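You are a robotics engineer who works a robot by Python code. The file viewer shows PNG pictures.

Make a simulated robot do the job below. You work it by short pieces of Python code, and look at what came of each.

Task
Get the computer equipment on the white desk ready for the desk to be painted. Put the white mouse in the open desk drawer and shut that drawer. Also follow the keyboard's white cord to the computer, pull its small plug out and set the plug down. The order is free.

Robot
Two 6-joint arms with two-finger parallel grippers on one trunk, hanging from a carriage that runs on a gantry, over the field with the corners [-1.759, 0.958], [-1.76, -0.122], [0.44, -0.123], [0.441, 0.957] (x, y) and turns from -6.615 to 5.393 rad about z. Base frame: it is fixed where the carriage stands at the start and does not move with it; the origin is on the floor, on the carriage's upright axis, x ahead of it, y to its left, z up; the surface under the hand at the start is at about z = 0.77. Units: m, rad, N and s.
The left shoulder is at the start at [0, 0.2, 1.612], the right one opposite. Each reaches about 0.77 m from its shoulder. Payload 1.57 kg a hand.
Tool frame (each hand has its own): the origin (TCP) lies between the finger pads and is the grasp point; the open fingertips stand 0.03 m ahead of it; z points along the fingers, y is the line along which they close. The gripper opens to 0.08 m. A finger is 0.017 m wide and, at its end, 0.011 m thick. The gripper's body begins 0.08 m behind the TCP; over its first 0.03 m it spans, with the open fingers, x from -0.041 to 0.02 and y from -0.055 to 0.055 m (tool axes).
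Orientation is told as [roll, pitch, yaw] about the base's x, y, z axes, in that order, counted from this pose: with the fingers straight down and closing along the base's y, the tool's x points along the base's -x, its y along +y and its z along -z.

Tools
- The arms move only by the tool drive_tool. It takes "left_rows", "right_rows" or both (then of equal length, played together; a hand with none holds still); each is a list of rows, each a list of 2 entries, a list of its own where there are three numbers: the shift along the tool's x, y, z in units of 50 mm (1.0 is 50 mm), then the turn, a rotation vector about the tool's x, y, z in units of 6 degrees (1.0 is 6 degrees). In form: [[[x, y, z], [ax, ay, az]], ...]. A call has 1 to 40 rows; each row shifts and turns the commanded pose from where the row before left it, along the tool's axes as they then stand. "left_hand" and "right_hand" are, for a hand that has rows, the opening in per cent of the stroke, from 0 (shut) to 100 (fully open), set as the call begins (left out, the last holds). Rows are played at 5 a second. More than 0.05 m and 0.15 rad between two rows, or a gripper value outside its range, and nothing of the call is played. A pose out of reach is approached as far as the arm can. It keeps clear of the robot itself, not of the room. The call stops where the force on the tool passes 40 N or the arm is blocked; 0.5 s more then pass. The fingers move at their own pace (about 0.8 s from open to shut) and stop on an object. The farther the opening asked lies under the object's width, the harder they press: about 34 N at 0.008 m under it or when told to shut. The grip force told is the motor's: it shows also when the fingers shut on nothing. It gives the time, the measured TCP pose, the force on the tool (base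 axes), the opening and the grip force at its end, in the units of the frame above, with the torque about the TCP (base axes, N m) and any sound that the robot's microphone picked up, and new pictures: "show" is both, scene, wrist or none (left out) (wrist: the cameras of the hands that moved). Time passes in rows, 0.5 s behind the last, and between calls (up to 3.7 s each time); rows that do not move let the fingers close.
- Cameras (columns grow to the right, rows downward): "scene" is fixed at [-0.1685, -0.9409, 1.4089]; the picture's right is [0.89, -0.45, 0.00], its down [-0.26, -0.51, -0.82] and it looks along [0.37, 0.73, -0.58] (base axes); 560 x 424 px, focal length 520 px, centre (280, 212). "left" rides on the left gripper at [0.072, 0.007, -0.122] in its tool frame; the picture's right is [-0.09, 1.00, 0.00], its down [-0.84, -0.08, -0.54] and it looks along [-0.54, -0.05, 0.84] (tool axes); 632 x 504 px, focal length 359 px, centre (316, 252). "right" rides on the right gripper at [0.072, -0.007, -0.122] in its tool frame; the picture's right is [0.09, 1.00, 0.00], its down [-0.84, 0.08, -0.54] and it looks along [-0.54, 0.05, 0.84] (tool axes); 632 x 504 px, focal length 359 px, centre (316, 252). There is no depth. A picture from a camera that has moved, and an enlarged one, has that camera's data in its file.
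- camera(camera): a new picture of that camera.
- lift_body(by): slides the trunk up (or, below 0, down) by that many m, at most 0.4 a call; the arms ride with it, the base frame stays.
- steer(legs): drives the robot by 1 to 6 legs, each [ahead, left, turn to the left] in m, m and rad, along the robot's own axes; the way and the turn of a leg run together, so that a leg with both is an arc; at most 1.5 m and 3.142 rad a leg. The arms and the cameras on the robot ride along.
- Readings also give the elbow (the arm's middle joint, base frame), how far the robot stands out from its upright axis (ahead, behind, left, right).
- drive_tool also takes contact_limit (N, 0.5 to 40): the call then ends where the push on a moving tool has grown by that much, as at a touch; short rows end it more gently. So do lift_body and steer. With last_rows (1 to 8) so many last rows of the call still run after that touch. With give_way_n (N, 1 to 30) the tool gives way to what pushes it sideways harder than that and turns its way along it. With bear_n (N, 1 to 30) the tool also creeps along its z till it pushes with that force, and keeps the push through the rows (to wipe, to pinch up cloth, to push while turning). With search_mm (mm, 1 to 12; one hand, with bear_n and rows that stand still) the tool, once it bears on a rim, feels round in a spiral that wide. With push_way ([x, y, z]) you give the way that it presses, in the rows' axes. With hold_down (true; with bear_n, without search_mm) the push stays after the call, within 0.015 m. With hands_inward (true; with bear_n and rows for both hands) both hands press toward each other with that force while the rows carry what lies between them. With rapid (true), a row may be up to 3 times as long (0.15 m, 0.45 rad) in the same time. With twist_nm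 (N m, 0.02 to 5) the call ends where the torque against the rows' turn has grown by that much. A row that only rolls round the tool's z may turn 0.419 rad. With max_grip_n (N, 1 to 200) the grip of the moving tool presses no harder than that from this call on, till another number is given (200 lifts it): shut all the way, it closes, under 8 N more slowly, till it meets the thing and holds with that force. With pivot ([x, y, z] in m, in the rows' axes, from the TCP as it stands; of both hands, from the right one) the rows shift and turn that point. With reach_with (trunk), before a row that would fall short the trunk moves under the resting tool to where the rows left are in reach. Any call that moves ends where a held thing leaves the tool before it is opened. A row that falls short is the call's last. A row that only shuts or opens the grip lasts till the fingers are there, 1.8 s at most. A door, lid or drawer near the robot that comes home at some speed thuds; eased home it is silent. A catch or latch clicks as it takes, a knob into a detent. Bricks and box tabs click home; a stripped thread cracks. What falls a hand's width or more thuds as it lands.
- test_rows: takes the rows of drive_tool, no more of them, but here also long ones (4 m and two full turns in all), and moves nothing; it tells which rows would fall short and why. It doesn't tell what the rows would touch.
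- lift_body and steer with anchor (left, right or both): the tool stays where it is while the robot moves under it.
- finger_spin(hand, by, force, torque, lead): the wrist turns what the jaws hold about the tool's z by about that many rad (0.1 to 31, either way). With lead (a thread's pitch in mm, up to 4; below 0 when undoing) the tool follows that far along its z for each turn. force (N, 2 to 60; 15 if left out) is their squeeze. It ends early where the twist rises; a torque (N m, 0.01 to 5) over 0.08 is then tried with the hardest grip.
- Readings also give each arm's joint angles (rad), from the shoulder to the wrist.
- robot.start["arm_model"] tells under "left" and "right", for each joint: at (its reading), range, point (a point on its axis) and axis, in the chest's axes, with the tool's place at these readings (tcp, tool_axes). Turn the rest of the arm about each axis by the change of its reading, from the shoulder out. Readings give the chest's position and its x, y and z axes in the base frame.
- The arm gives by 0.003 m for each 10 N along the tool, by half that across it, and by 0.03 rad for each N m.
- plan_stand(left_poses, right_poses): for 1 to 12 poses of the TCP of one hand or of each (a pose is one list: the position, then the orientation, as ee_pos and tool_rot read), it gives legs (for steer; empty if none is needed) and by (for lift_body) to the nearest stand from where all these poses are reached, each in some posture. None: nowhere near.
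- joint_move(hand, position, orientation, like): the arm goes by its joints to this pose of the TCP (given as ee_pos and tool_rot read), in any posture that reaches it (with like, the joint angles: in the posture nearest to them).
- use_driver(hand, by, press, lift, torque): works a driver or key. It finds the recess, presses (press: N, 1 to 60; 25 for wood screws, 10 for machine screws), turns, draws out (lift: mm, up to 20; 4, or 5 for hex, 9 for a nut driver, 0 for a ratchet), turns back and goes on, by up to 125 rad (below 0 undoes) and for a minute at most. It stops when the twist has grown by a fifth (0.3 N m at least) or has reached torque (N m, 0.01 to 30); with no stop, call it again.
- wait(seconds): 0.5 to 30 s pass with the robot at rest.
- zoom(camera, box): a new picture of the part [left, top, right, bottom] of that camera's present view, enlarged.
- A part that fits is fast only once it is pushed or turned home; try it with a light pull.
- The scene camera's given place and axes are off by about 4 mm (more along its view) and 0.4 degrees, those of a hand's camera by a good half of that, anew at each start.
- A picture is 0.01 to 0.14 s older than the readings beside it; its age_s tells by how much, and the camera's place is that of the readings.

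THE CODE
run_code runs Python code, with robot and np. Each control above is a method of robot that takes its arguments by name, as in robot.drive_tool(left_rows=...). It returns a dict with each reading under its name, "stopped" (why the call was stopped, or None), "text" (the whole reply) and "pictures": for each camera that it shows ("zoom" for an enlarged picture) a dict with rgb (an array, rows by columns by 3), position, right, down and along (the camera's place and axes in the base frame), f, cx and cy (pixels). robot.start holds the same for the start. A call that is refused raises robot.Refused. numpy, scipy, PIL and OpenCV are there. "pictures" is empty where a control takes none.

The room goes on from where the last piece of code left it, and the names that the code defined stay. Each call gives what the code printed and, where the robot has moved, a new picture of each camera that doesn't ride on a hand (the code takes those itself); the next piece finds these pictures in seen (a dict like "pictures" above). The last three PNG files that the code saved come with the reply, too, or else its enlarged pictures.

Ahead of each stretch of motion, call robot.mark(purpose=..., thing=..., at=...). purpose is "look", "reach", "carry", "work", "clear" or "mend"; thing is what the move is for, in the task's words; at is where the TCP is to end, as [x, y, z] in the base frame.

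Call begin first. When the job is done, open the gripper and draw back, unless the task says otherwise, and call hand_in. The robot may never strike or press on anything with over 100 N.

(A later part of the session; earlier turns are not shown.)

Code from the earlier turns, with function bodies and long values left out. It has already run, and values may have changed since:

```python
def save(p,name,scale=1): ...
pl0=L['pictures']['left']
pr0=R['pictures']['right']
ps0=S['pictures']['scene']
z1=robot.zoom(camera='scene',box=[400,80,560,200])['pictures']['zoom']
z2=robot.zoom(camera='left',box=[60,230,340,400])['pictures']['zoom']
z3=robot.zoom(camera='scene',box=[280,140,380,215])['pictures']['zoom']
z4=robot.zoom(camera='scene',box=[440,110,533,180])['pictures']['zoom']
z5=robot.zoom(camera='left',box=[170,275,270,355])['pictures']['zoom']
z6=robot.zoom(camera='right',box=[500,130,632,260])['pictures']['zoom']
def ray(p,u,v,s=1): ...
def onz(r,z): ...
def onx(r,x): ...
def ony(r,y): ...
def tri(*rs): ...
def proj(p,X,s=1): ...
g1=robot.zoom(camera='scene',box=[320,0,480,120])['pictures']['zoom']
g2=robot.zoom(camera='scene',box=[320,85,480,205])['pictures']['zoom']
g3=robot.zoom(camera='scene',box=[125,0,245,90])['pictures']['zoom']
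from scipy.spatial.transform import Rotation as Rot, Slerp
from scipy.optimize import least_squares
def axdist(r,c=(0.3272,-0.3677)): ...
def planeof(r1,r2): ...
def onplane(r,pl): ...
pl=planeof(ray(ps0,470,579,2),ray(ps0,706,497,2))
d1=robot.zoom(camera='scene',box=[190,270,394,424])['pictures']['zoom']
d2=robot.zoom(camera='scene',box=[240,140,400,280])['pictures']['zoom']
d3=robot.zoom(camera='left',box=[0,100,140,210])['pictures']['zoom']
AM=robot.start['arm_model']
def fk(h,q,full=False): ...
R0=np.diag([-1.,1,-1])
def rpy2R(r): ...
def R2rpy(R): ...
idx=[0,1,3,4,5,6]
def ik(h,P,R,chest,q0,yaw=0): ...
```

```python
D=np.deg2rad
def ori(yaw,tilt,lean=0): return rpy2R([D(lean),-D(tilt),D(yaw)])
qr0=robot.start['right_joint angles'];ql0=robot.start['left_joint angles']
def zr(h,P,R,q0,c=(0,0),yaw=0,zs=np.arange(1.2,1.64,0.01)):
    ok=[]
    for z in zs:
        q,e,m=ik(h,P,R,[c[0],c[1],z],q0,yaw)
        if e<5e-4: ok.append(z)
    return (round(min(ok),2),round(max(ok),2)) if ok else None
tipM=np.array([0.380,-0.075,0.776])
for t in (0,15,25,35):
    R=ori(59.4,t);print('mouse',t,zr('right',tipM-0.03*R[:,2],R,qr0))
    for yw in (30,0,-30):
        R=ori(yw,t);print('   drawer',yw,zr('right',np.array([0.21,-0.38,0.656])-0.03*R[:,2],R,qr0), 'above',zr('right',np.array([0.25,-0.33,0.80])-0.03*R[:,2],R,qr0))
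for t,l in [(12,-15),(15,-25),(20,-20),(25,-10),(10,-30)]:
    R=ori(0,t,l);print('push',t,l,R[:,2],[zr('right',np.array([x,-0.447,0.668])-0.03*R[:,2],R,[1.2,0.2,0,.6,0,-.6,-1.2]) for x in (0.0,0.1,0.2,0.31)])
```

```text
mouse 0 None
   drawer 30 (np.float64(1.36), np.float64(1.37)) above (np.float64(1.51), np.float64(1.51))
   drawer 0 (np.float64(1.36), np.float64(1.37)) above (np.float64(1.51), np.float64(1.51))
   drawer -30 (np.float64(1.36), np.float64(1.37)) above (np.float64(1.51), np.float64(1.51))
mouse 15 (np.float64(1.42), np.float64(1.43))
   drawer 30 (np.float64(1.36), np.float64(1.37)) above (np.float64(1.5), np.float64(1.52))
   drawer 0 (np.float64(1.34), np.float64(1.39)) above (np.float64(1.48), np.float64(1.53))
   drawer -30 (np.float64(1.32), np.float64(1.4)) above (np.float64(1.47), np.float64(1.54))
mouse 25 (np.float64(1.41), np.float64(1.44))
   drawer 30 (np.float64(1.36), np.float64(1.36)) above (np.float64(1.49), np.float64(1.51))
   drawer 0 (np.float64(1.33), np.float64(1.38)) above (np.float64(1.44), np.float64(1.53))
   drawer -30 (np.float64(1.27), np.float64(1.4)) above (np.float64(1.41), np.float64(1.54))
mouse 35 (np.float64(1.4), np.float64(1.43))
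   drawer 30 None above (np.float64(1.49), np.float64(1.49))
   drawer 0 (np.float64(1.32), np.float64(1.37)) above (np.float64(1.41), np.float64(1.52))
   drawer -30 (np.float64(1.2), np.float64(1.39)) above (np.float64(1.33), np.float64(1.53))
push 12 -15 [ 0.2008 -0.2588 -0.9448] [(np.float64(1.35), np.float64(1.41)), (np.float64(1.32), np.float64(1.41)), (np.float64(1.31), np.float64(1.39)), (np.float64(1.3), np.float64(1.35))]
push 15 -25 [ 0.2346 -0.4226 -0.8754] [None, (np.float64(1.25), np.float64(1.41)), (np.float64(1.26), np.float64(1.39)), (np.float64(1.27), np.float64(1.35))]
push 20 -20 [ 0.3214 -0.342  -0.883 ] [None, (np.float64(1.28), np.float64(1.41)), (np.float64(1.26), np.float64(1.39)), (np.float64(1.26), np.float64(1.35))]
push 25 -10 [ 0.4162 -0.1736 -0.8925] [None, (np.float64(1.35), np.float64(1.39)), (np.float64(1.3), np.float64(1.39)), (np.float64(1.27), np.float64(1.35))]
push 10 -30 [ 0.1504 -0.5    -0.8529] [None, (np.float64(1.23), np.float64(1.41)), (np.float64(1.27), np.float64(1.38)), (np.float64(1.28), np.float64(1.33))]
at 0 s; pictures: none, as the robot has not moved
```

```python
from scipy.interpolate import PchipInterpolator, CubicSpline
ST=dict(robot.start)
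def upd(r,show=True):
    for k,v in r.items():
        if k!='pictures': ST[k]=v
    if show: print(r['text'])
    return r
def pose(h): return np.array(ST[h+'_ee_pos'],float),rpy2R(ST[h+'_tool_rot'])
def path(start,wps,step=0.035,ang=0.125,n=None,ease=True,smooth=True):
    Ps=np.array([start[0]]+[w[0] for w in wps],float);Rs=Rot.from_matrix([start[1]]+[w[1] for w in wps])
    seg=[max(np.linalg.norm(Ps[i+1]-Ps[i])/step,(Rs[i].inv()*Rs[i+1]).magnitude()/ang,1e-3) for i in range(len(wps))]
    s=np.r_[0,np.cumsum(seg)]
    if n is None: n=int(np.ceil(s[-1]))+(2 if ease else 0)
    w=np.ones(n)
    if ease and n>=4: w[0]=w[-1]=1/3;w[1]=w[-2]=2/3
    u=np.minimum(np.cumsum(w)/w.sum()*s[-1],s[-1])
    Pi=PchipInterpolator(s,Ps)(u) if smooth else np.array([np.interp(u,s,Ps[:,k]) for k in range(3)]).T
    return list(zip(Pi,Slerp(s,Rs)(u).as_matrix()))
def torows(start,poses):
    P,R=start;rows=[]
    for p,r in poses:
        rows.append([(R.T@(p-P)/0.05).tolist(),(Rot.from_matrix(R.T@r).as_rotvec()/D(6)).tolist()]);P,R=p,r
    for a,b in rows: assert np.linalg.norm(a)<=0.995 and np.linalg.norm(b)*D(6)<=0.1495,(a,b)
    return rows
def rowsto(h,wps,**k):
    s=pose(h);return torows(s,path(s,wps,**k))
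ZERO=[[0,0,0],[0,0,0]]
def chk(h,poses,chest=None,yaw=None,q=None,every=1):
    chest=ST['chest position'] if chest is None else chest
    yaw=ST['robot x, y, heading'][2] if yaw is None else yaw
    q=ST[h+'_joint angles'] if q is None else q
    for i,(p,r) in enumerate(poses):
        q,e,m=ik(h,p,r,chest,q,yaw)
        if i%every==0 or i==len(poses)-1: print(i,p,np.round(q[idx],2),round(e,4),round(m,2))
    return q
RM=ori(59.4,25);PM=tipM-0.03*RM[:,2]
hov=PM+[0,0,0.20]
ps=path(pose('right'),[(hov,RM)]);chk('right',ps)
rows=torows(pose('right'),ps)
print(robot.test_rows(right_rows=rows)['text'])
```

```text
0 [ 0.3289 -0.3573  0.9898] [ 0.45  0.57  0.39  0.02 -0.96 -0.5 ] 0.0025 0.0
1 [ 0.3323 -0.3364  0.9908] [ 0.42  0.55  0.42  0.05 -0.96 -0.56] 0.0079 0.0
2 [ 0.3375 -0.3051  0.9924] [ 0.36  0.5   0.48  0.11 -0.96 -0.65] 0.0142 0.0
3 [ 0.3426 -0.2738  0.9939] [ 0.29  0.44  0.59  0.16 -0.96 -0.72] 0.018 0.0
4 [ 0.3478 -0.2425  0.9955] [ 0.23  0.35  0.73  0.21 -0.96 -0.79] 0.0188 0.0
5 [ 0.3529 -0.2112  0.997 ] [ 0.16  0.3   0.82  0.25 -0.96 -0.85] 0.0169 0.0
6 [ 0.3581 -0.1798  0.9986] [ 0.09  0.27  0.87  0.3  -0.96 -0.92] 0.0131 0.0
7 [ 0.3632 -0.1485  1.0001] [ 0.03  0.27  0.89  0.34 -0.96 -0.99] 0.0082 0.0
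8 [ 0.3684 -0.1172  1.0016] [-0.04  0.28  0.88  0.39 -0.96 -1.07] 0.0024 0.0
9 [ 0.3718 -0.0963  1.0027] [-0.08  0.3   0.86  0.42 -0.94 -1.13] 0.0 0.02
10 [ 0.3735 -0.0859  1.0032] [-0.1   0.32  0.83  0.44 -0.93 -1.17] 0.0 0.03
right hand would fall short: row 1, 2, 3, 4, 9, 10, 11 (row 1: joint 5 at its end (1 is at the shoulder); short by 0.007 m and 0.035 rad; another posture of the arm reaches the last pose; with reach_with the robot looks for a place from which the rows are in reach)
at 0 s; pictures: scene
```

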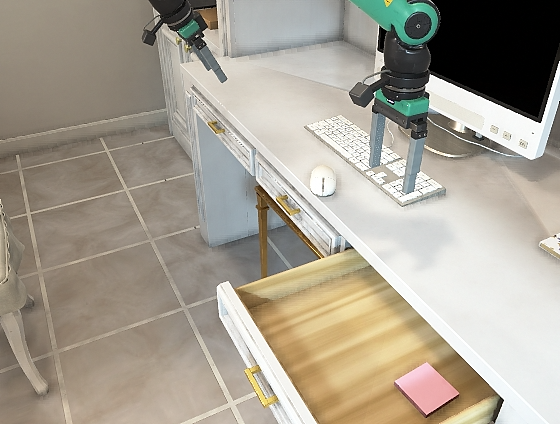

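```python
def chestT(): return np.array(ST['chest position'],float),Rot.from_euler('z',ST['robot x, y, heading'][2]).as_matrix()
def jpath(h,wps,step=0.035,ang=0.125,n=None,verbose=True,seeds=None):
    c,Z=chestT();yaw=ST['robot x, y, heading'][2]
    P0,Rs=pose(h);q=np.array(ST[h+'_joint angles'],float);qs=[q];tg=[(P0,Rs)]+list(wps)
    for i,(p,r) in enumerate(wps):
        q,e,m=ik(h,p,r,c,q if seeds is None else seeds[i],yaw);qs.append(q)
        if verbose: print('wp',np.round(q[idx],2),round(e,4),round(m,2))
    offs=[];roff=[]
    for q,(p,r) in zip(qs,tg):
        a,A=fk(h,q);offs.append(p-(c+Z@a));roff.append(Rot.from_matrix(r@(Z@A).T).as_rotvec())
    qs=np.array(qs);s=np.r_[0,np.cumsum(np.linalg.norm(np.diff(qs,axis=0),axis=1))]
    F=PchipInterpolator(s,np.c_[qs,offs,roff])
    def at(u):
        v=F(u);a,A=fk(h,v[:7]);return c+Z@a+v[7:10],Rot.from_rotvec(v[10:]).as_matrix()@Rot.from_matrix(Z@A).as_matrix()
    us=np.linspace(0,s[-1],200);pp=[at(u) for u in us]
    d=np.r_[0,np.cumsum([max(np.linalg.norm(b[0]-a[0])/step,Rot.from_matrix(a[1].T@b[1]).magnitude()/ang,1e-6) for a,b in zip(pp,pp[1:])])]
    if n is None: n=int(np.ceil(d[-1]))+2
    w=np.ones(n)
    if n>=4: w[0]=w[-1]=1/3;w[1]=w[-2]=2/3
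    return [at(u) for u in np.interp(np.cumsum(w)/w.sum()*d[-1],d,us)]
for z in (0.995,0.99,0.98,0.975):
    hov=np.r_[PM[:2],z]
    ps=jpath('right',[(hov,RM)]);rows=torows(pose('right'),ps)
    print(z,robot.test_rows(right_rows=rows)['text'])
print(np.array([p for p,r in ps]))
```

```text
wp [-0.1   0.35  0.74  0.46 -0.87 -1.2 ] 0.0 0.09
0.995 every row is in reach
wp [-0.1   0.37  0.67  0.48 -0.83 -1.23] 0.0 0.13
0.99 every row is in reach
wp [-0.1   0.44  0.49  0.53 -0.73 -1.3 ] 0.0 0.23
0.98 every row is in reach
wp [-0.1   0.54  0.25  0.63 -0.62 -1.43] 0.0001 0.22
0.975 every row is in reach
[[ 0.3319 -0.3583  0.9881]
 [ 0.3408 -0.3391  0.9859]
 [ 0.3526 -0.3094  0.9831]
 [ 0.3624 -0.2788  0.9808]
 [ 0.3701 -0.2475  0.9789]
 [ 0.3757 -0.2156  0.9776]
 [ 0.379  -0.1832  0.9766]
 [ 0.3798 -0.1507  0.9759]
 [ 0.378  -0.1181  0.9754]
 [ 0.3753 -0.0966  0.9751]
 [ 0.3735 -0.0859  0.975 ]]
at 0 s; pictures: scene
```

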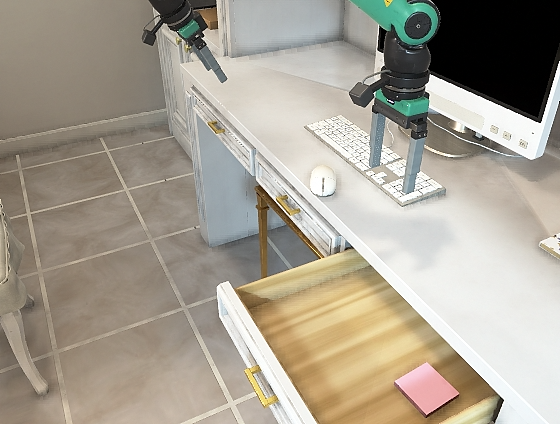

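```python
robot.mark(purpose='reach',thing='white mouse',at=PM.tolist())
hov=np.r_[PM[:2],0.995]
rows=torows(pose('right'),jpath('right',[(hov,RM)]))
r=upd(robot.drive_tool(right_rows=rows,right_hand=100,show='wrist'))
pr1=r['pictures']['right'];save(pr1,'a.png',1.5)
print(pose('right'),RM)
print(proj(pr1,[0.3748,-0.0853,0.7945],1.5),proj(pr1,[0.3481,-0.1274,0.7767],1.5),proj(pr1,[0.85,-0.082,0.8],1.5))
```

```text
wp [-0.1   0.35  0.74  0.46 -0.87 -1.2 ] 0.0 0.09
time_s: 2.9
left_ee_pos: [0.2314, 0.1995, 0.9893]
left_tool_rot: [0.0, -0.501, 0.0]
left_wrist_force: [-0.9, -0.5, -0.1]
left_torque: [0.0, -0.01, -0.03]
left_grip_width: 0.08
left_grasp_force: 0.2
left_joint angles: [0.0, -0.367, 0.0, 1.497, 0.0, -0.632, 0.0]
left_elbow: [-0.0756, 0.2008, 1.3149]
right_ee_pos: [0.3711, -0.0861, 0.9972]
right_tool_rot: [-0.004, -0.437, 1.039]
right_wrist_force: [-0.7, -0.5, 0.8]
right_torque: [-0.01, 0.0, -0.03]
right_grip_width: 0.08
right_grasp_force: 0.1
right_joint angles: [-0.099, 0.33, 0.0, 0.773, 0.456, -0.883, -1.192]
right_elbow: [0.1275, -0.1864, 1.3346]
right joints allow a turn about the tool's z of: [4.189, -1.745]
trunk travel left (down, up): [-0.611, 0.025]
robot x, y, heading: [-0.0003, -0.0005, 0.001]
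stands out: [0.426, 0.136, 0.263, 0.269]
chest position: [-0.0003, -0.0003, 1.6116]
chest axes: [[1.0, 0.0, 0.0], [0.0, 1.0, 0.0], [0.0, 0.0, 1.0]]
(array([ 0.3711, -0.0861,  0.9972]), array([[-0.4594, -0.861 ,  0.2181],
       [-0.7809,  0.5085,  0.3627],
       [-0.4232, -0.0036, -0.906 ]])) [[-0.4613 -0.8607  0.2151]
 [-0.7801  0.509   0.3638]
 [-0.4226  0.     -0.9063]]
[485.9757   3.9606] [ 503.8472 -153.8555] [-47.461  287.6652]
at 3 s; pictures: scene, a.png
```

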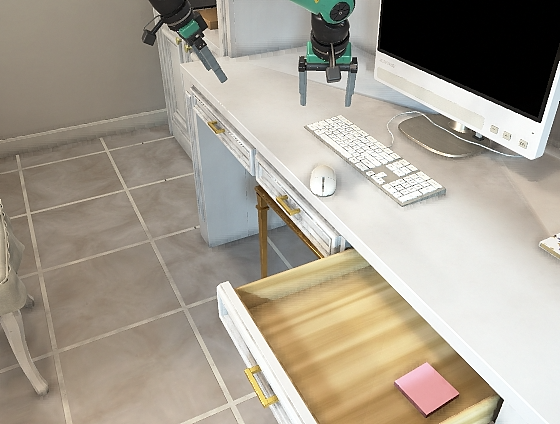

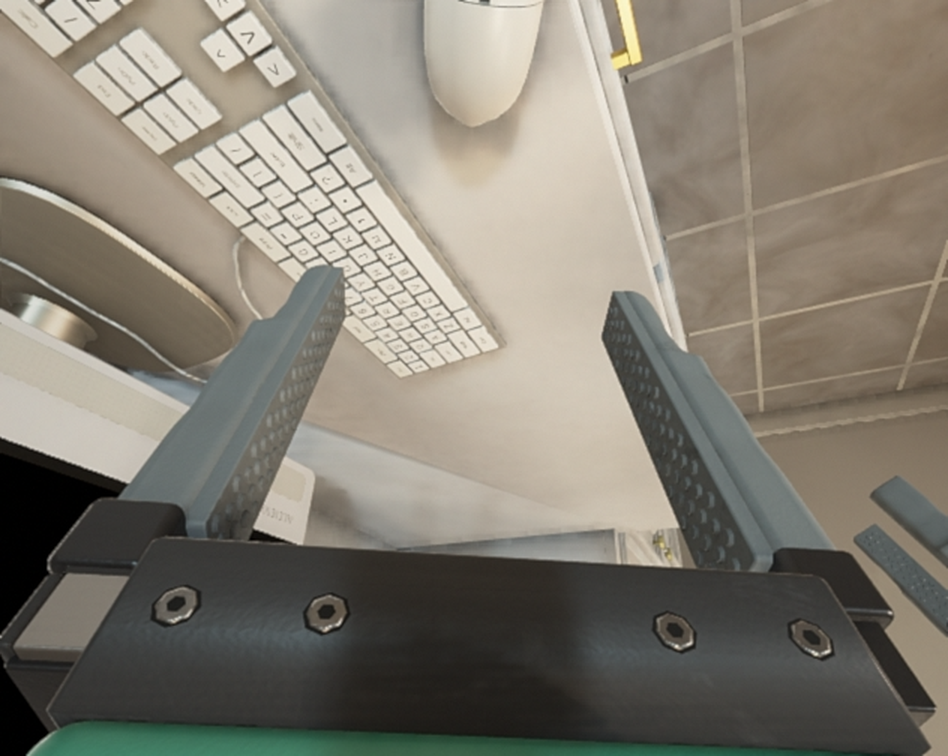

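```python
ps1=seen['scene']
r=upd(robot.lift_body(by=-0.173))
c=robot.camera(camera='right');pr2=c['pictures']['right'];save(pr2,'a.png',1.5);print(c['text'],c.keys())
z=robot.zoom(camera='scene',box=[270,130,380,213])['pictures']['zoom'];save(z,'b.png',1.5);zs2=z
print(proj(pr2,[0.3748,-0.0853,0.7945],1.5),proj(pr2,[0.3481,-0.1274,0.7767],1.5))
```

```text
time_s: 5.5
left_ee_pos: [0.2287, 0.2006, 0.8177]
left_tool_rot: [0.0, -0.501, 0.0]
left_wrist_force: [0.2, 0.9, -0.4]
left_torque: [0.03, -0.01, 0.0]
left_grip_width: 0.08
left_grasp_force: 0.0
left_joint angles: [0.002, -0.368, 0.0, 1.503, 0.002, -0.635, -0.002]
left_elbow: [-0.0791, 0.199, 1.1432]
right_ee_pos: [0.3705, -0.086, 0.8245]
right_tool_rot: [-0.001, -0.437, 1.038]
right_wrist_force: [0.3, 1.1, -0.2]
right_torque: [-0.02, 0.01, -0.01]
right_grip_width: 0.08
right_grasp_force: 0.1
right_joint angles: [-0.099, 0.325, 0.0, 0.785, 0.452, -0.892, -1.189]
right_elbow: [0.1304, -0.1861, 1.1607]
trunk travel left (down, up): [-0.438, 0.198]
robot x, y, heading: [-0.0003, -0.0005, 0.001]
stands out: [0.425, 0.137, 0.263, 0.269]
chest position: [0.0004, -0.0011, 1.4389]
chest axes: [[1.0, 0.0, 0.0001], [0.0, 1.0, 0.0], [-0.0001, 0.0, 1.0]]
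taken dict_keys(['stopped', 'text', 'taken', 'pictures'])
[467.1487 280.5352] [493.2614  78.9037]
at 5 s; pictures: scene, a.png, b.png
```

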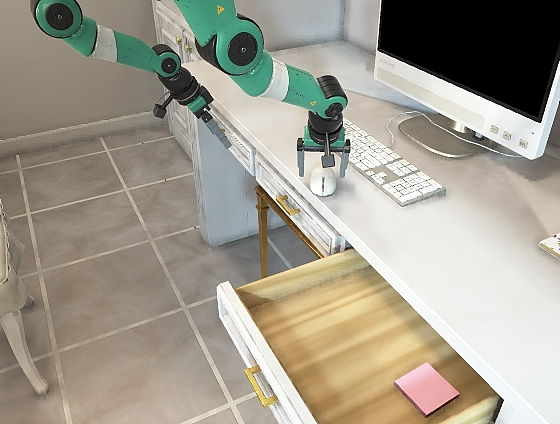

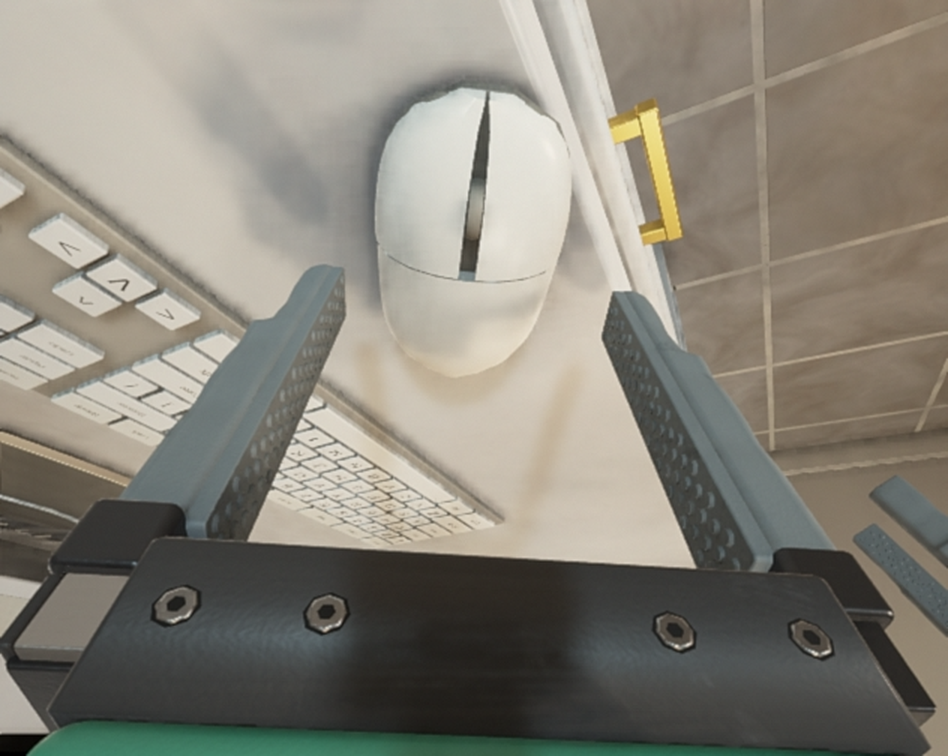

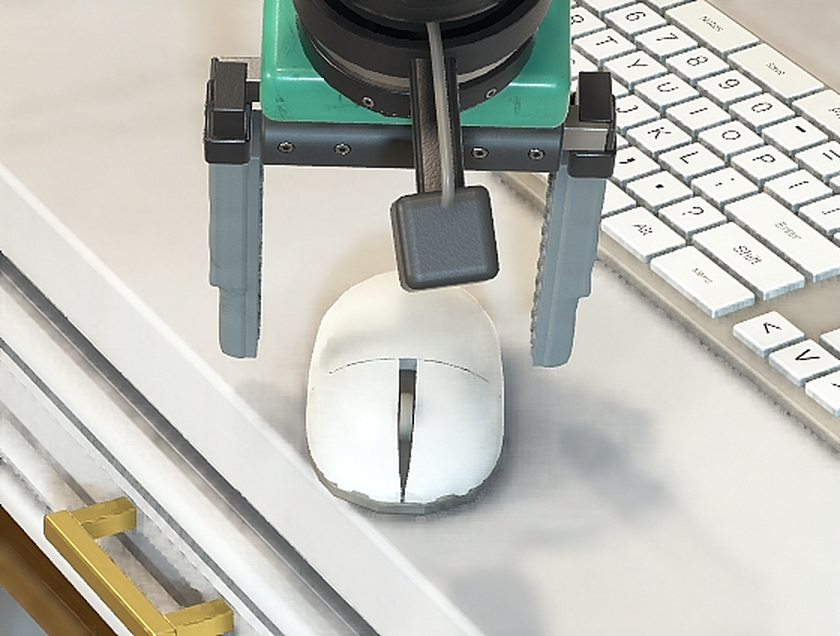

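```python
print(tri(ray(pr2,467,281,1.5),ray(z6,779,413,1.5),ray(pr1,487,5,1.5)))
print(tri(ray(pr2,488,92,1.5),ray(z6,553,209,1.5)))
print('kbd corner',tri(ray(pr2,504,522,1.5),ray(pr1,506,346,1.5),ray(pl0,487,294,1.5)))
pl=planeof(ray(pr0,0,150,1.5),ray(pr0,830,228,1.5))
print('edge',onplane(ray(pr2,505,20,1.5),pl),onplane(ray(pr2,605,270,1.5),pl))
print('width',[onz(ray(pr2,*uv,1.5),0.778) for uv in [(375,200),(570,190),(379,280),(552,270),(388,325),(537,315)]])
P,R=pose('right');print('tips',[proj(pr2,P+R@np.array([0.0085,y,0.03]),1.5) for y in(-.04,.04)])
print('drawer floor',[ony(ray(d1,*uv,2),-0.251) for uv in [(325,216),(900,5)]])
PG=np.array([0.3745,-0.0865,0.8025])
RD=ori(-25,25);PD=np.array([0.195,-0.35,0.656])-0.03*RD[:,2]
wps=[(PG+[-0.004,-0.002,0.018],RM),(np.array([0.32,-0.16,0.832]),ori(35,25)),(np.array([0.215,-0.30,0.81]),ori(-10,25)),(PD+[0.003,0.003,0.07],RD),(PD+[0,0,0.03],RD)]
ps=path((PG,RM),wps,step=0.03);chk('right',ps)
print(robot.test_rows(right_rows=torows(pose('right'),[(PG,RM)]+ps))['text'])
```

```text
(array([ 0.3743, -0.0845,  0.7936]), [0.001, 0.0015, 0.0005])
(array([ 0.35  , -0.123 ,  0.7726]), [0.0015, 0.0015])
kbd corner (array([0.4853, 0.2004, 0.7708]), [0.0007, 0.0008, 0.0011])
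edge [ 0.357  -0.1016  0.6881] [0.3537 0.0263 0.7005]
width [array([ 0.393 , -0.1103,  0.778 ]), array([ 0.3409, -0.0911,  0.778 ]), array([ 0.4112, -0.0816,  0.778 ]), array([ 0.3556, -0.063 ,  0.778 ]), array([ 0.4223, -0.0592,  0.778 ]), array([ 0.3681, -0.043 ,  0.778 ])]
tips [array([342.883 , 272.7209]), array([609.3858, 296.1928])]
drawer floor [array([ 0.1118, -0.251 ,  0.6465]), array([ 0.3625, -0.251 ,  0.6485])]
0 [ 0.3727 -0.0872  0.8137] [-0.1   0.38  0.64  0.49 -0.81 -1.24] 0.0 0.15
1 [ 0.3674 -0.091   0.8228] [-0.09  0.29  0.83  0.44 -0.89 -1.14] 0.0 0.07
2 [ 0.3551 -0.107   0.8278] [-0.07  0.18  1.03  0.39 -0.93 -1.  ] 0.0 0.03
3 [ 0.3398 -0.1304  0.8308] [-0.02  0.08  1.18  0.36 -0.95 -0.91] 0.0 0.01
4 [ 0.3239 -0.1545  0.832 ] [ 0.04 -0.    1.28  0.33 -0.96 -0.83] 0.0 0.0
5 [ 0.3086 -0.1755  0.8317] [ 0.1  -0.07  1.36  0.31 -0.94 -0.76] 0.0 0.02
6 [ 0.2923 -0.1973  0.8304] [ 0.17 -0.14  1.41  0.29 -0.92 -0.7 ] 0.0 0.04
7 [ 0.2754 -0.2195  0.8281] [ 0.24 -0.19  1.45  0.28 -0.9  -0.66] 0.0 0.06
8 [ 0.2584 -0.2416  0.8248] [ 0.33 -0.23  1.48  0.27 -0.87 -0.64] 0.0 0.09
9 [ 0.2421 -0.2631  0.8206] [ 0.43 -0.27  1.48  0.27 -0.84 -0.62] 0.0 0.12
10 [ 0.2271 -0.2833  0.8154] [ 0.53 -0.29  1.47  0.26 -0.81 -0.6 ] 0.0 0.15
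11 [ 0.2138 -0.3017  0.8093] [ 0.61 -0.29  1.44  0.25 -0.77 -0.58] 0.0 0.19
12 [ 0.2007 -0.321   0.7933] [ 0.71 -0.27  1.34  0.28 -0.7  -0.61] 0.0 0.26
13 [ 0.1899 -0.3371  0.7682] [ 0.79 -0.21  1.16  0.31 -0.57 -0.64] 0.0 0.39
14 [ 0.1852 -0.343   0.7424] [ 0.8  -0.12  0.92  0.39 -0.42 -0.69] 0.0 0.54
15 [ 0.1837 -0.3444  0.7233] [ 0.82 -0.02  0.66  0.6  -0.28 -0.93] 0.0 0.63
16 [ 0.1835 -0.3446  0.7132] [ 0.82  0.09  0.4   1.1  -0.18 -1.45] 0.0 0.36
every row is in reach
at 5 s; pictures: scene
```

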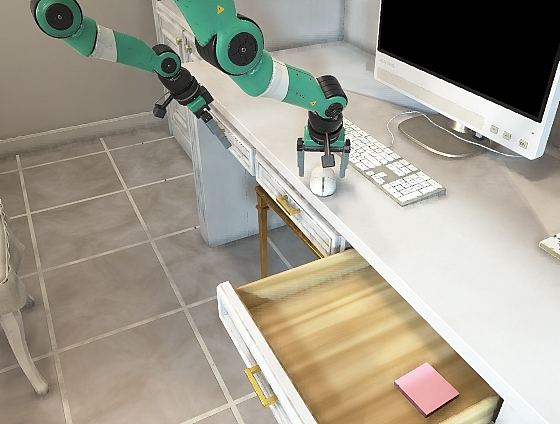

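```python
r=upd(robot.drive_tool(right_rows=rowsto('right',[(PG,RM)],n=3),contact_limit=6))
r=upd(robot.drive_tool(right_rows=[ZERO],right_hand=0,max_grip_n=20,show='wrist'))
pr3=r['pictures']['right'];save(pr3,'a.png',1.5)
z=robot.zoom(camera='scene',box=[270,130,380,213])['pictures']['zoom'];save(z,'b.png',1.5)
```

```text
time_s: 7.1
left_ee_pos: [0.2288, 0.1995, 0.816]
left_tool_rot: [0.0, -0.501, 0.0]
left_wrist_force: [-0.7, 0.1, -0.5]
left_torque: [0.0, 0.03, -0.03]
left_grip_width: 0.08
left_grasp_force: 0.1
left_joint angles: [0.0, -0.367, 0.0, 1.497, 0.0, -0.632, 0.0]
left_elbow: [-0.0767, 0.1994, 1.1453]
right_ee_pos: [0.3751, -0.0883, 0.802]
right_tool_rot: [-0.003, -0.432, 1.031]
right_wrist_force: [-0.3, 0.6, 0.0]
right_torque: [0.02, 0.02, -0.02]
right_grip_width: 0.08
right_grasp_force: 0.0
right_joint angles: [-0.098, 0.552, 0.0, 0.216, 0.637, -0.595, -1.435]
right_elbow: [0.1858, -0.1804, 1.1975]
right joints allow a turn about the tool's z of: [0.0, 0.0]
trunk travel left (down, up): [-0.438, 0.198]
robot x, y, heading: [-0.0003, -0.0005, 0.001]
stands out: [0.428, 0.137, 0.263, 0.269]
chest position: [0.0003, -0.0011, 1.4392]
chest axes: [[1.0, 0.0, 0.0], [0.0, 1.0, 0.0], [0.0, 0.0, 1.0]]
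time_s: 8.7
left_ee_pos: [0.2287, 0.1995, 0.8159]
left_tool_rot: [0.0, -0.501, 0.0]
left_wrist_force: [-0.8, 1.0, 0.3]
left_mean force: [-0.11, -0.01, 0.04]
left_torque: [0.01, -0.03, -0.04]
left_grip_width: 0.08
left_grasp_force: 0.1
left_joint angles: [0.0, -0.367, 0.0, 1.497, 0.0, -0.63, 0.0]
left_elbow: [-0.0767, 0.1994, 1.1453]
right_ee_pos: [0.3752, -0.0882, 0.802]
right_tool_rot: [-0.003, -0.432, 1.031]
right_wrist_force: [-0.6, 0.4, 0.4]
right_mean force: [-0.41, -0.05, 0.29]
right_torque: [-0.01, -0.02, 0.04]
right_grip_width: 0.0584
right_grasp_force: 19.9
right_joint angles: [-0.098, 0.552, 0.0, 0.218, 0.635, -0.595, -1.433]
right_elbow: [0.1858, -0.1804, 1.1975]
right joints allow a turn about the tool's z of: [0.0, 0.0]
trunk travel left (down, up): [-0.438, 0.198]
robot x, y, heading: [-0.0003, -0.0005, 0.001]
stands out: [0.419, 0.137, 0.263, 0.269]
chest position: [0.0003, -0.0011, 1.4392]
chest axes: [[1.0, 0.0, 0.0], [0.0, 1.0, 0.0], [0.0, 0.0, 1.0]]
at 9 s; pictures: scene, a.png, b.png
```

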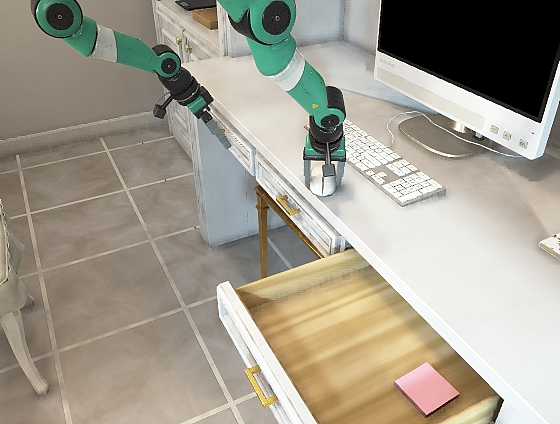

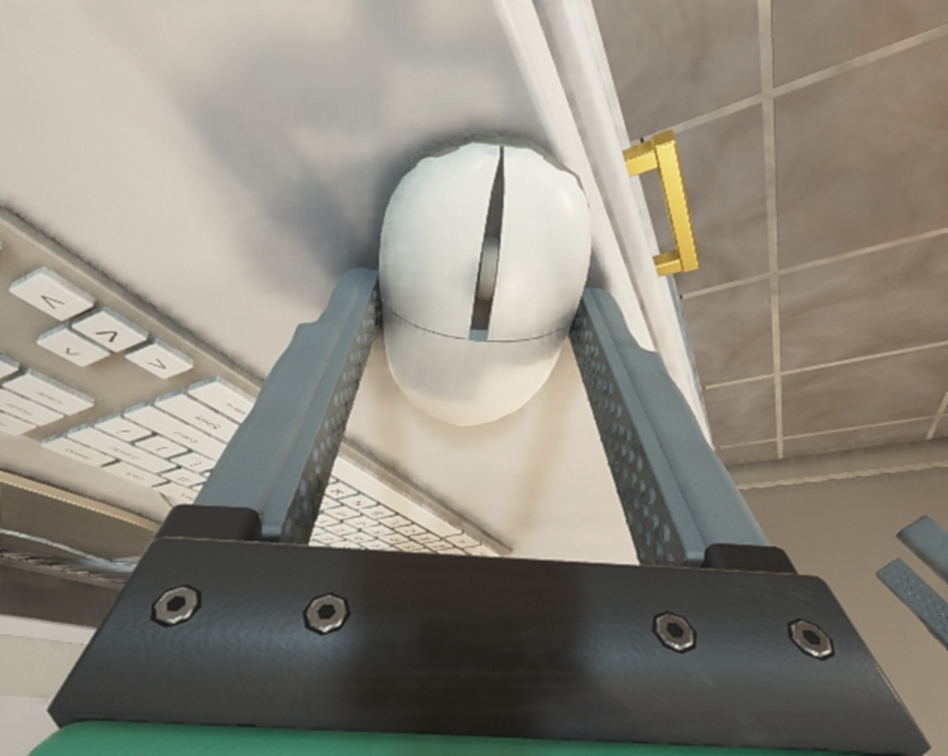

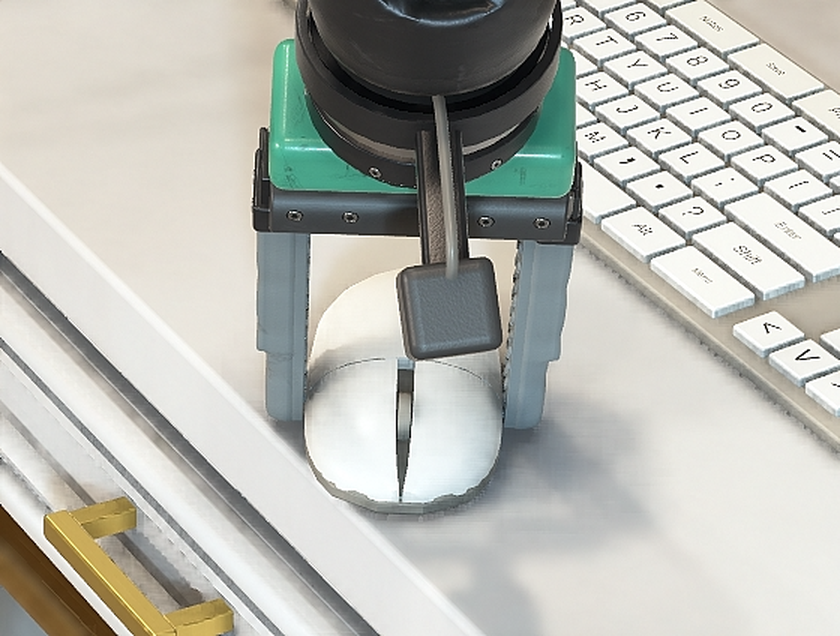

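```python
RD=ori(-25,24.8);PD=np.array([0.215,-0.365,0.653])-0.03*RD[:,2]
P,R=pose('right')
wps=[(P+[-0.004,-0.002,0.018],R),(np.array([0.32,-0.16,0.828]),ori(35,24.8)),(np.array([0.23,-0.30,0.815]),ori(-10,24.8)),(np.r_[PD[:2],0.786],RD)]
rows=rowsto('right',wps,step=0.03)
t=robot.test_rows(right_rows=rows)['text'];print(t)
if t.startswith('every'):
    robot.mark(purpose='carry',thing='white mouse',at=PD.tolist())
    r=upd(robot.drive_tool(right_rows=rows,show='wrist'));pr4=r['pictures']['right'];save(pr4,'a.png',1.5)
    if r['stopped'] is None and r['right_grip_width']>0.055:
        r=upd(robot.lift_body(by=-0.09))
        pr5=robot.camera(camera='right')['pictures']['right'];save(pr5,'b.png',1.5)
```

```text
every row is in reach
time_s: 12.2
left_ee_pos: [0.2288, 0.1995, 0.8159]
left_tool_rot: [0.0, -0.501, 0.0]
left_wrist_force: [0.4, 0.1, 0.4]
left_torque: [0.01, 0.01, 0.01]
left_grip_width: 0.08
left_grasp_force: 0.0
left_joint angles: [0.0, -0.367, 0.0, 1.497, 0.0, -0.63, -0.002]
left_elbow: [-0.0767, 0.1994, 1.1453]
right_ee_pos: [0.2042, -0.3581, 0.7829]
right_tool_rot: [0.004, -0.428, -0.432]
right_wrist_force: [-0.1, -0.5, -1.4]
right_torque: [-0.01, 0.01, 0.04]
right_grip_width: 0.0584
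right_grasp_force: 20.3
right_joint angles: [0.791, -0.164, 0.0, 1.216, 0.246, -0.667, -0.522]
right_elbow: [-0.0155, -0.188, 1.135]
right joints allow a turn about the tool's z of: [3.491, -2.443]
trunk travel left (down, up): [-0.438, 0.198]
robot x, y, heading: [-0.0003, -0.0005, 0.001]
stands out: [0.281, 0.136, 0.263, 0.404]
chest position: [0.0003, -0.0011, 1.4392]
chest axes: [[1.0, 0.0, 0.0], [0.0, 1.0, 0.0], [0.0, 0.0, 1.0]]
time_s: 14.0
left_ee_pos: [0.2299, 0.201, 0.7272]
left_tool_rot: [0.0, -0.501, 0.0]
left_wrist_force: [-0.7, -0.6, -0.2]
left_torque: [-0.02, 0.02, 0.01]
left_grip_width: 0.08
left_grasp_force: 0.0
left_joint angles: [0.002, -0.367, 0.0, 1.499, 0.0, -0.632, -0.002]
left_elbow: [-0.077, 0.1984, 1.0558]
right_ee_pos: [0.2057, -0.3578, 0.6943]
right_tool_rot: [0.006, -0.426, -0.433]
right_wrist_force: [0.2, 0.4, -0.8]
right_torque: [0.01, 0.04, -0.04]
right_grip_width: 0.0584
right_grasp_force: 20.0
right_joint angles: [0.791, -0.166, 0.0, 1.22, 0.246, -0.668, -0.522]
right_elbow: [-0.0129, -0.1867, 1.0451]
trunk travel left (down, up): [-0.348, 0.288]
robot x, y, heading: [-0.0003, -0.0005, 0.001]
stands out: [0.281, 0.137, 0.263, 0.404]
chest position: [-0.0002, 0.0007, 1.3496]
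chest axes: [[1.0, 0.0, 0.0001], [0.0, 1.0, 0.0], [-0.0001, 0.0, 1.0]]
at 14 s; pictures: scene, a.png, b.png
```

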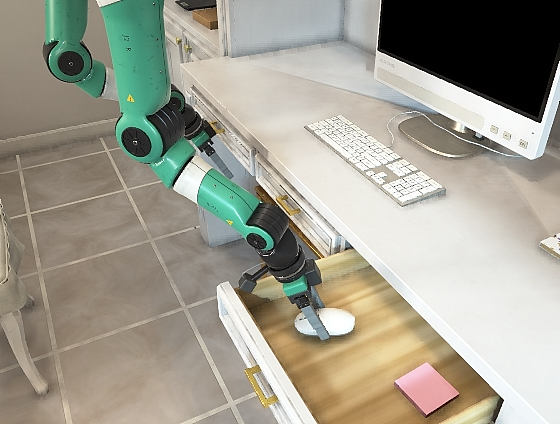

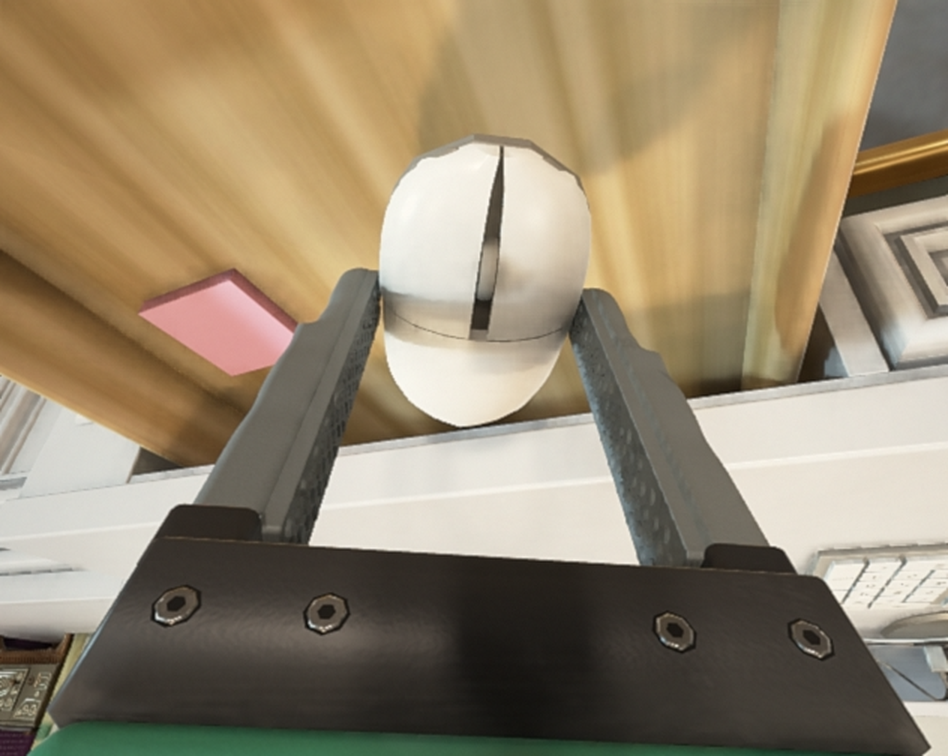

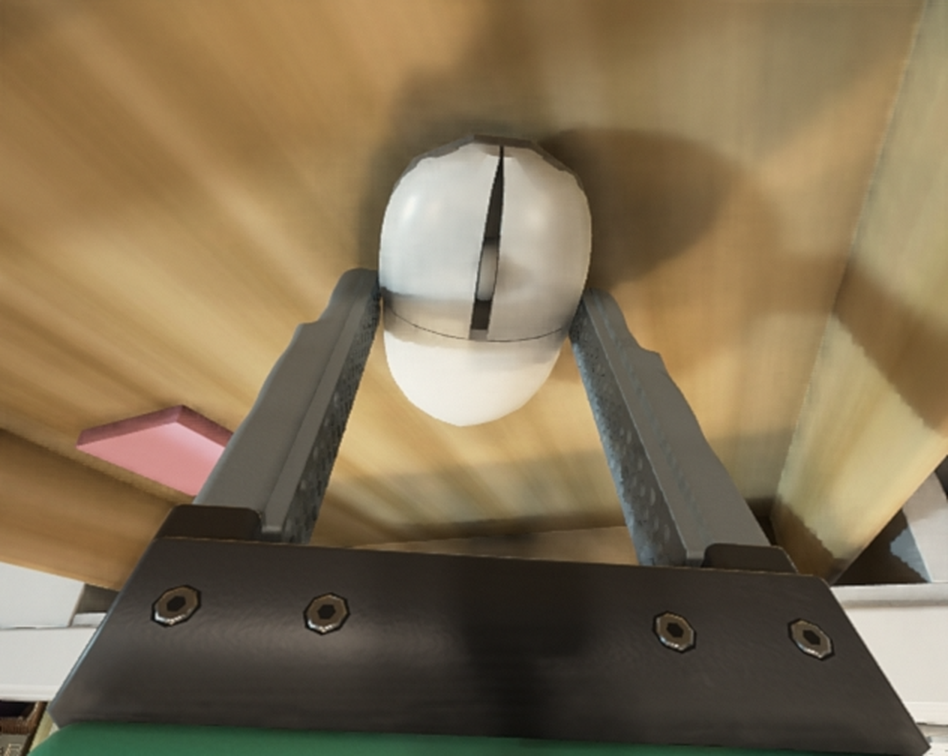

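```python
print(tri(ray(pr4,233,268,1.5),ray(pr5,182,405,1.5)))
P,R=pose('right')
r=upd(robot.drive_tool(right_rows=rowsto('right',[(P+[0,0,-0.022],R)],n=9,ease=False),contact_limit=3,show='wrist'))
save(r['pictures']['right'],'a.png',1.5)
for yw,t,l in [(0,12,-15),(0,8,-20),(0,10,-22),(-15,15,-15),(-20,15,-20)]:
    RP=ori(yw,t,l);print(yw,t,l,RP[:,2])
    chk('right',[(np.array([x,-0.445,0.668])-0.03*RP[:,2],RP) for x in (0.0,0.1,0.2,0.315)],q=[1.2,0.2,0,.6,0,-.6,-1.2])
```

```text
(array([ 0.2587, -0.5303,  0.6494]), [0.0005, 0.0005])
time_s: 15.6
left_ee_pos: [0.2299, 0.2011, 0.7268]
left_tool_rot: [0.0, -0.501, 0.0]
left_wrist_force: [0.5, -0.4, -0.9]
left_torque: [0.01, -0.01, 0.04]
left_grip_width: 0.08
left_grasp_force: 0.1
left_joint angles: [0.002, -0.367, 0.0, 1.497, 0.002, -0.632, -0.002]
left_elbow: [-0.077, 0.1984, 1.0558]
right_ee_pos: [0.2052, -0.3596, 0.6856]
right_tool_rot: [0.004, -0.428, -0.432]
right_wrist_force: [-0.8, -0.6, -0.3]
right_torque: [-0.01, -0.04, -0.02]
right_grip_width: 0.0584
right_grasp_force: 20.1
right_joint angles: [0.791, -0.141, 0.0, 1.148, 0.262, -0.621, -0.545]
right_elbow: [-0.0034, -0.1914, 1.0448]
right joints allow a turn about the tool's z of: [3.491, -2.443]
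trunk travel left (down, up): [-0.349, 0.287]
robot x, y, heading: [-0.0003, -0.0005, 0.001]
stands out: [0.281, 0.137, 0.263, 0.404]
chest position: [-0.0003, 0.0007, 1.3496]
chest axes: [[1.0, 0.0, 0.0], [0.0, 1.0, 0.0], [0.0, 0.0, 1.0]]
stopped in row 6 (right hand): the force on the tool changed by as much as was asked; the commanded pose now lies on the row's line, as far along as the tool got
0 12 -15 [ 0.2008 -0.2588 -0.9448]
0 [-0.006  -0.4372  0.6963] [ 1.85 -0.13  1.24  0.34 -0.93 -2.  ] 0.0 0.02
1 [ 0.094  -0.4372  0.6963] [ 1.31 -0.14  1.24  0.18 -0.8  -1.38] 0.0 0.16
2 [ 0.194  -0.4372  0.6963] [ 0.88  0.02  1.06 -0.01 -0.75 -0.84] 0.0 0.21
3 [ 0.309  -0.4372  0.6963] [ 0.6   0.52  0.25 -0.23 -0.46 -0.38] 0.002 0.22
0 8 -20 [ 0.1308 -0.342  -0.9305]
0 [-0.0039 -0.4347  0.6959] [ 1.78 -0.2   1.28  0.29 -0.78 -1.93] 0.0 0.09
1 [ 0.0961 -0.4347  0.6959] [ 1.17 -0.17  1.25 -0.02 -0.71 -1.14] 0.0 0.25
2 [ 0.1961 -0.4347  0.6959] [ 0.76  0.02  1.05 -0.23 -0.74 -0.59] 0.0 0.22
3 [ 0.3111 -0.4347  0.6959] [ 0.52  0.52  0.25 -0.48 -0.51 -0.11] 0.0068 0.22
0 10 -22 [ 0.161  -0.3746 -0.9131]
0 [-0.0048 -0.4338  0.6954] [ 1.84 -0.21  1.26  0.38 -0.75 -2.04] 0.0 0.03
1 [ 0.0952 -0.4338  0.6954] [ 1.2  -0.2   1.25  0.02 -0.63 -1.18] 0.0 0.33
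2 [ 0.1952 -0.4338  0.6954] [ 0.76 -0.01  1.06 -0.26 -0.68 -0.55] 0.0 0.28
3 [ 0.3102 -0.4338  0.6954] [ 0.51  0.5   0.25 -0.57 -0.47  0.  ] 0.0044 0.22
-15 15 -15 [ 0.1745 -0.3147 -0.933 ]
0 [-0.0052 -0.4356  0.696 ] [ 1.83 -0.18  1.26  0.34 -0.84 -1.73] 0.0 0.03
1 [ 0.0948 -0.4356  0.696 ] [ 1.25 -0.17  1.25  0.1  -0.72 -1.01] 0.0 0.24
2 [ 0.1948 -0.4356  0.696 ] [ 0.82  0.01  1.07 -0.13 -0.72 -0.44] 0.0 0.24
3 [ 0.3098 -0.4356  0.696 ] [ 0.55  0.51  0.25 -0.4  -0.46  0.08] 0.0031 0.22
-20 15 -20 [ 0.1116 -0.4046 -0.9077]
0 [-0.0033 -0.4329  0.6952] [ 1.77 -0.24  1.28  0.31 -0.67 -1.58] 0.0 0.1
1 [ 0.0967 -0.4329  0.6952] [ 1.11 -0.2   1.24 -0.14 -0.63 -0.61] 0.0 0.33
2 [ 0.1967 -0.4329  0.6952] [ 0.7   0.01  1.03 -0.37 -0.71 -0.05] 0.0 0.25
3 [ 0.3117 -0.4329  0.6952] [ 0.47  0.5   0.25 -0.63 -0.53  0.44] 0.0093 0.22
at 16 s; pictures: scene, a.png
```

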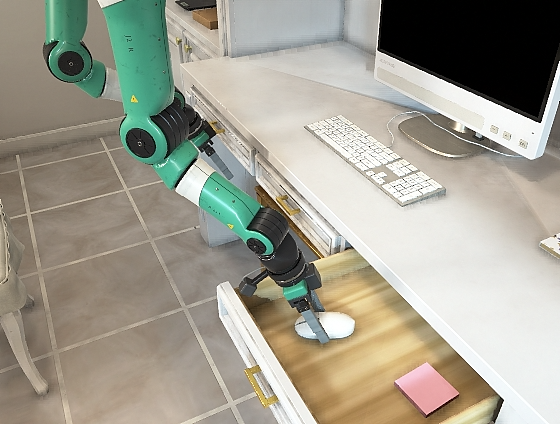

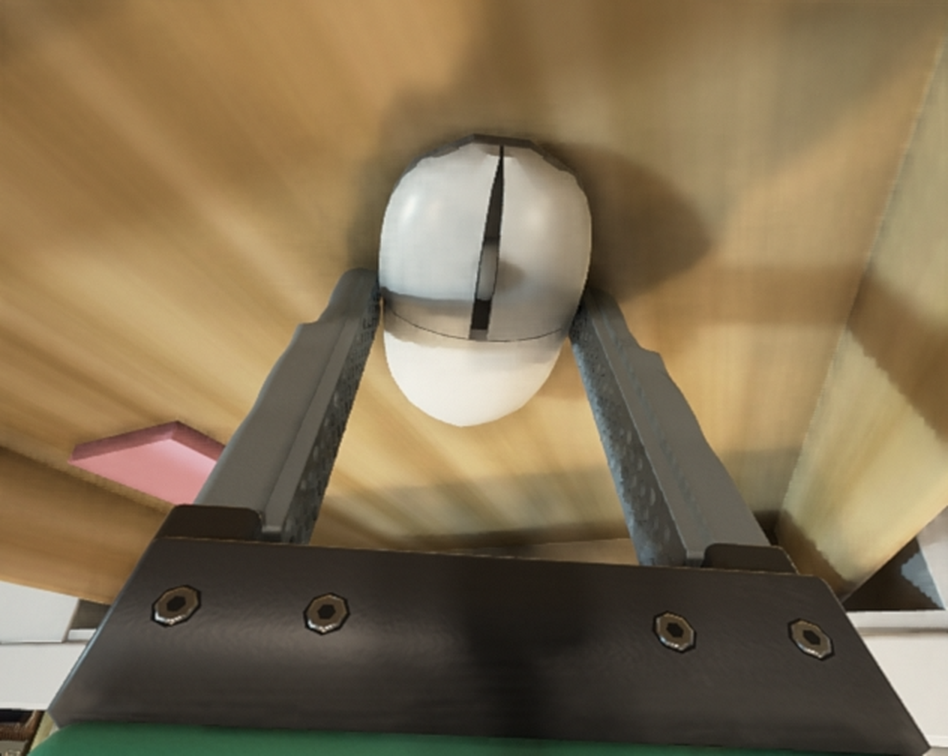

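```python
r=upd(robot.wait(seconds=0.5),False);print({k:v for k,v in r.items() if k.startswith('right')})
z=robot.zoom(camera='scene',box=[275,290,368,360])['pictures']['zoom'];save(z,'b.png',1.5)
```

```text
{'right_ee_pos': [0.2048, -0.3582, 0.6865], 'right_tool_rot': [0.004, -0.428, -0.432], 'right_wrist_force': [0.5, 0.4, -1.0], 'right_mean force': [0.26, 0.07, -0.2], 'right_torque': [-0.01, 0.01, -0.01], 'right_grip_width': 0.0584, 'right_grasp_force': 20.5, 'right_joint angles': [0.794, -0.143, 0.0, 1.15, 0.264, -0.621, -0.548], 'right_elbow': [-0.0057, -0.1928, 1.0443]}
at 16 s; pictures: scene, b.png
```

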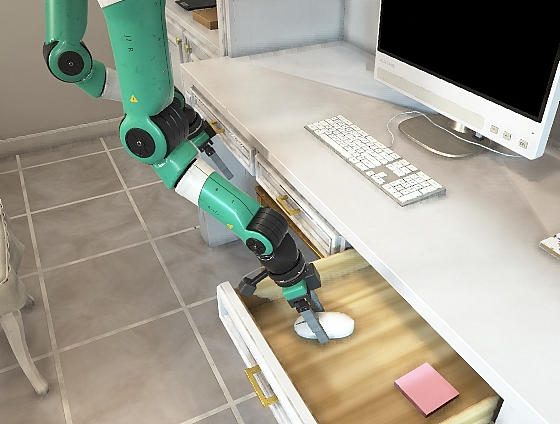

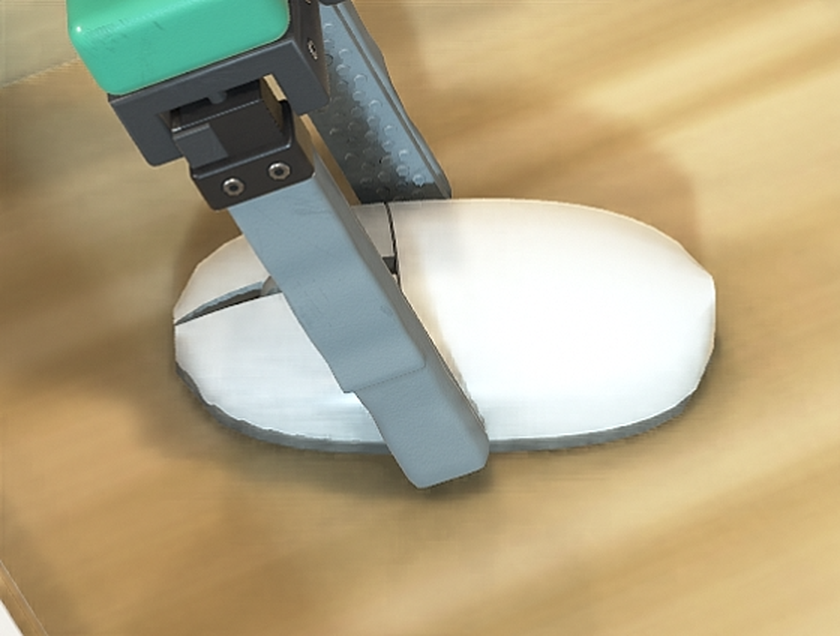

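```python
P,R=pose('right')
RP0=ori(0,8,-20);RP1=ori(0,21,-17)
YH=-0.447
def tipP(t,R): return np.array(t,float)-0.03*R[:,2]
up=(P+np.array([-0.012,0.0,0.05]),ori(-25,24.5,-3))
w2=[(tipP([0.135,-0.42,0.755],ori(-12,18,-22)),ori(-12,18,-22)),(tipP([0.04,-0.445,0.755],ori(0,8,-30)),ori(0,8,-30)),(tipP([0.005,YH,0.72],ori(0,7,-26)),ori(0,7,-26)),(tipP([0.003,YH,0.664],RP0),RP0)]
pa=path((P,R),[up],n=3);pb=path(up,w2,step=0.03)
pc=path(w2[-1],[(tipP([0.32,YH,0.664],RP1),RP1)],step=0.03)
chk('right',pa+pb+pc)
print(robot.test_rows(right_rows=torows((P,R),pa+pb+pc))['text'])
```

```text
0 [ 0.2008 -0.3582  0.7032] [ 0.78 -0.2   1.29  0.2  -0.69 -0.48] 0.0 0.27
1 [ 0.1968 -0.3582  0.7198] [ 0.78 -0.25  1.41  0.16 -0.76 -0.42] 0.0 0.2
2 [ 0.1928 -0.3582  0.7365] [ 0.77 -0.29  1.52  0.12 -0.82 -0.38] 0.0 0.14
3 [ 0.1872 -0.3647  0.7436] [ 0.78 -0.3   1.57  0.09 -0.85 -0.4 ] 0.0 0.11
4 [ 0.1752 -0.3769  0.7571] [ 0.82 -0.32  1.64  0.03 -0.9  -0.44] 0.0 0.06
5 [ 0.1551 -0.393   0.7734] [ 0.87 -0.35  1.73 -0.04 -0.93 -0.51] 0.0 0.03
6 [ 0.1328 -0.4056  0.7813] [ 0.92 -0.39  1.77 -0.11 -0.91 -0.6 ] 0.0 0.05
7 [ 0.1068 -0.4148  0.7814] [ 1.05 -0.41  1.78 -0.08 -0.88 -0.8 ] 0.0 0.08
8 [ 0.0766 -0.4226  0.7812] [ 1.23 -0.43  1.79 -0.01 -0.84 -1.08] 0.0 0.12
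9 [ 0.0475 -0.4283  0.7809] [ 1.42 -0.45  1.78  0.08 -0.81 -1.39] 0.0 0.15
10 [ 0.0218 -0.4316  0.7747] [ 1.61 -0.43  1.75  0.18 -0.83 -1.66] 0.0 0.13
11 [ 0.0023 -0.4336  0.7495] [ 1.74 -0.36  1.62  0.25 -0.83 -1.83] 0.0 0.13
12 [-0.0002 -0.4354  0.7233] [ 1.75 -0.29  1.46  0.26 -0.81 -1.87] 0.0 0.12
13 [-0.0008 -0.4363  0.7029] [ 1.76 -0.23  1.33  0.28 -0.78 -1.9 ] 0.0 0.11
14 [-0.0009 -0.4367  0.6919] [ 1.76 -0.19  1.25  0.28 -0.75 -1.91] 0.0 0.11
15 [ 0.0085 -0.4368  0.6919] [ 1.71 -0.19  1.25  0.27 -0.75 -1.85] 0.0 0.16
16 [ 0.0273 -0.4369  0.6918] [ 1.61 -0.19  1.25  0.25 -0.73 -1.74] 0.0 0.23
17 [ 0.0556 -0.437   0.6917] [ 1.47 -0.19  1.24  0.21 -0.7  -1.57] 0.0 0.26
18 [ 0.0838 -0.4371  0.6916] [ 1.33 -0.17  1.22  0.17 -0.68 -1.4 ] 0.0 0.28
19 [ 0.112  -0.4373  0.6915] [ 1.2  -0.14  1.19  0.12 -0.66 -1.24] 0.0 0.29
20 [ 0.1403 -0.4374  0.6914] [ 1.08 -0.1   1.15  0.08 -0.65 -1.1 ] 0.0 0.31
21 [ 0.1685 -0.4376  0.6913] [ 0.98 -0.06  1.1   0.05 -0.63 -0.97] 0.0 0.33
22 [ 0.1968 -0.4377  0.6912] [ 0.89  0.    1.03  0.02 -0.61 -0.86] 0.0 0.35
23 [ 0.225  -0.4378  0.6911] [ 0.81  0.07  0.94 -0.   -0.57 -0.76] 0.0 0.39
24 [ 0.2532 -0.438   0.691 ] [ 0.75  0.15  0.82 -0.03 -0.53 -0.68] 0.0 0.43
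25 [ 0.2815 -0.4381  0.6909] [ 0.69  0.24  0.66 -0.05 -0.46 -0.6 ] 0.0 0.5
26 [ 0.3003 -0.4382  0.6908] [ 0.66  0.34  0.49 -0.08 -0.37 -0.54] 0.0 0.46
27 [ 0.3097 -0.4382  0.6908] [ 0.64  0.46  0.25 -0.12 -0.24 -0.47] 0.0 0.22
every row is in reach
at 16 s; pictures: scene
```

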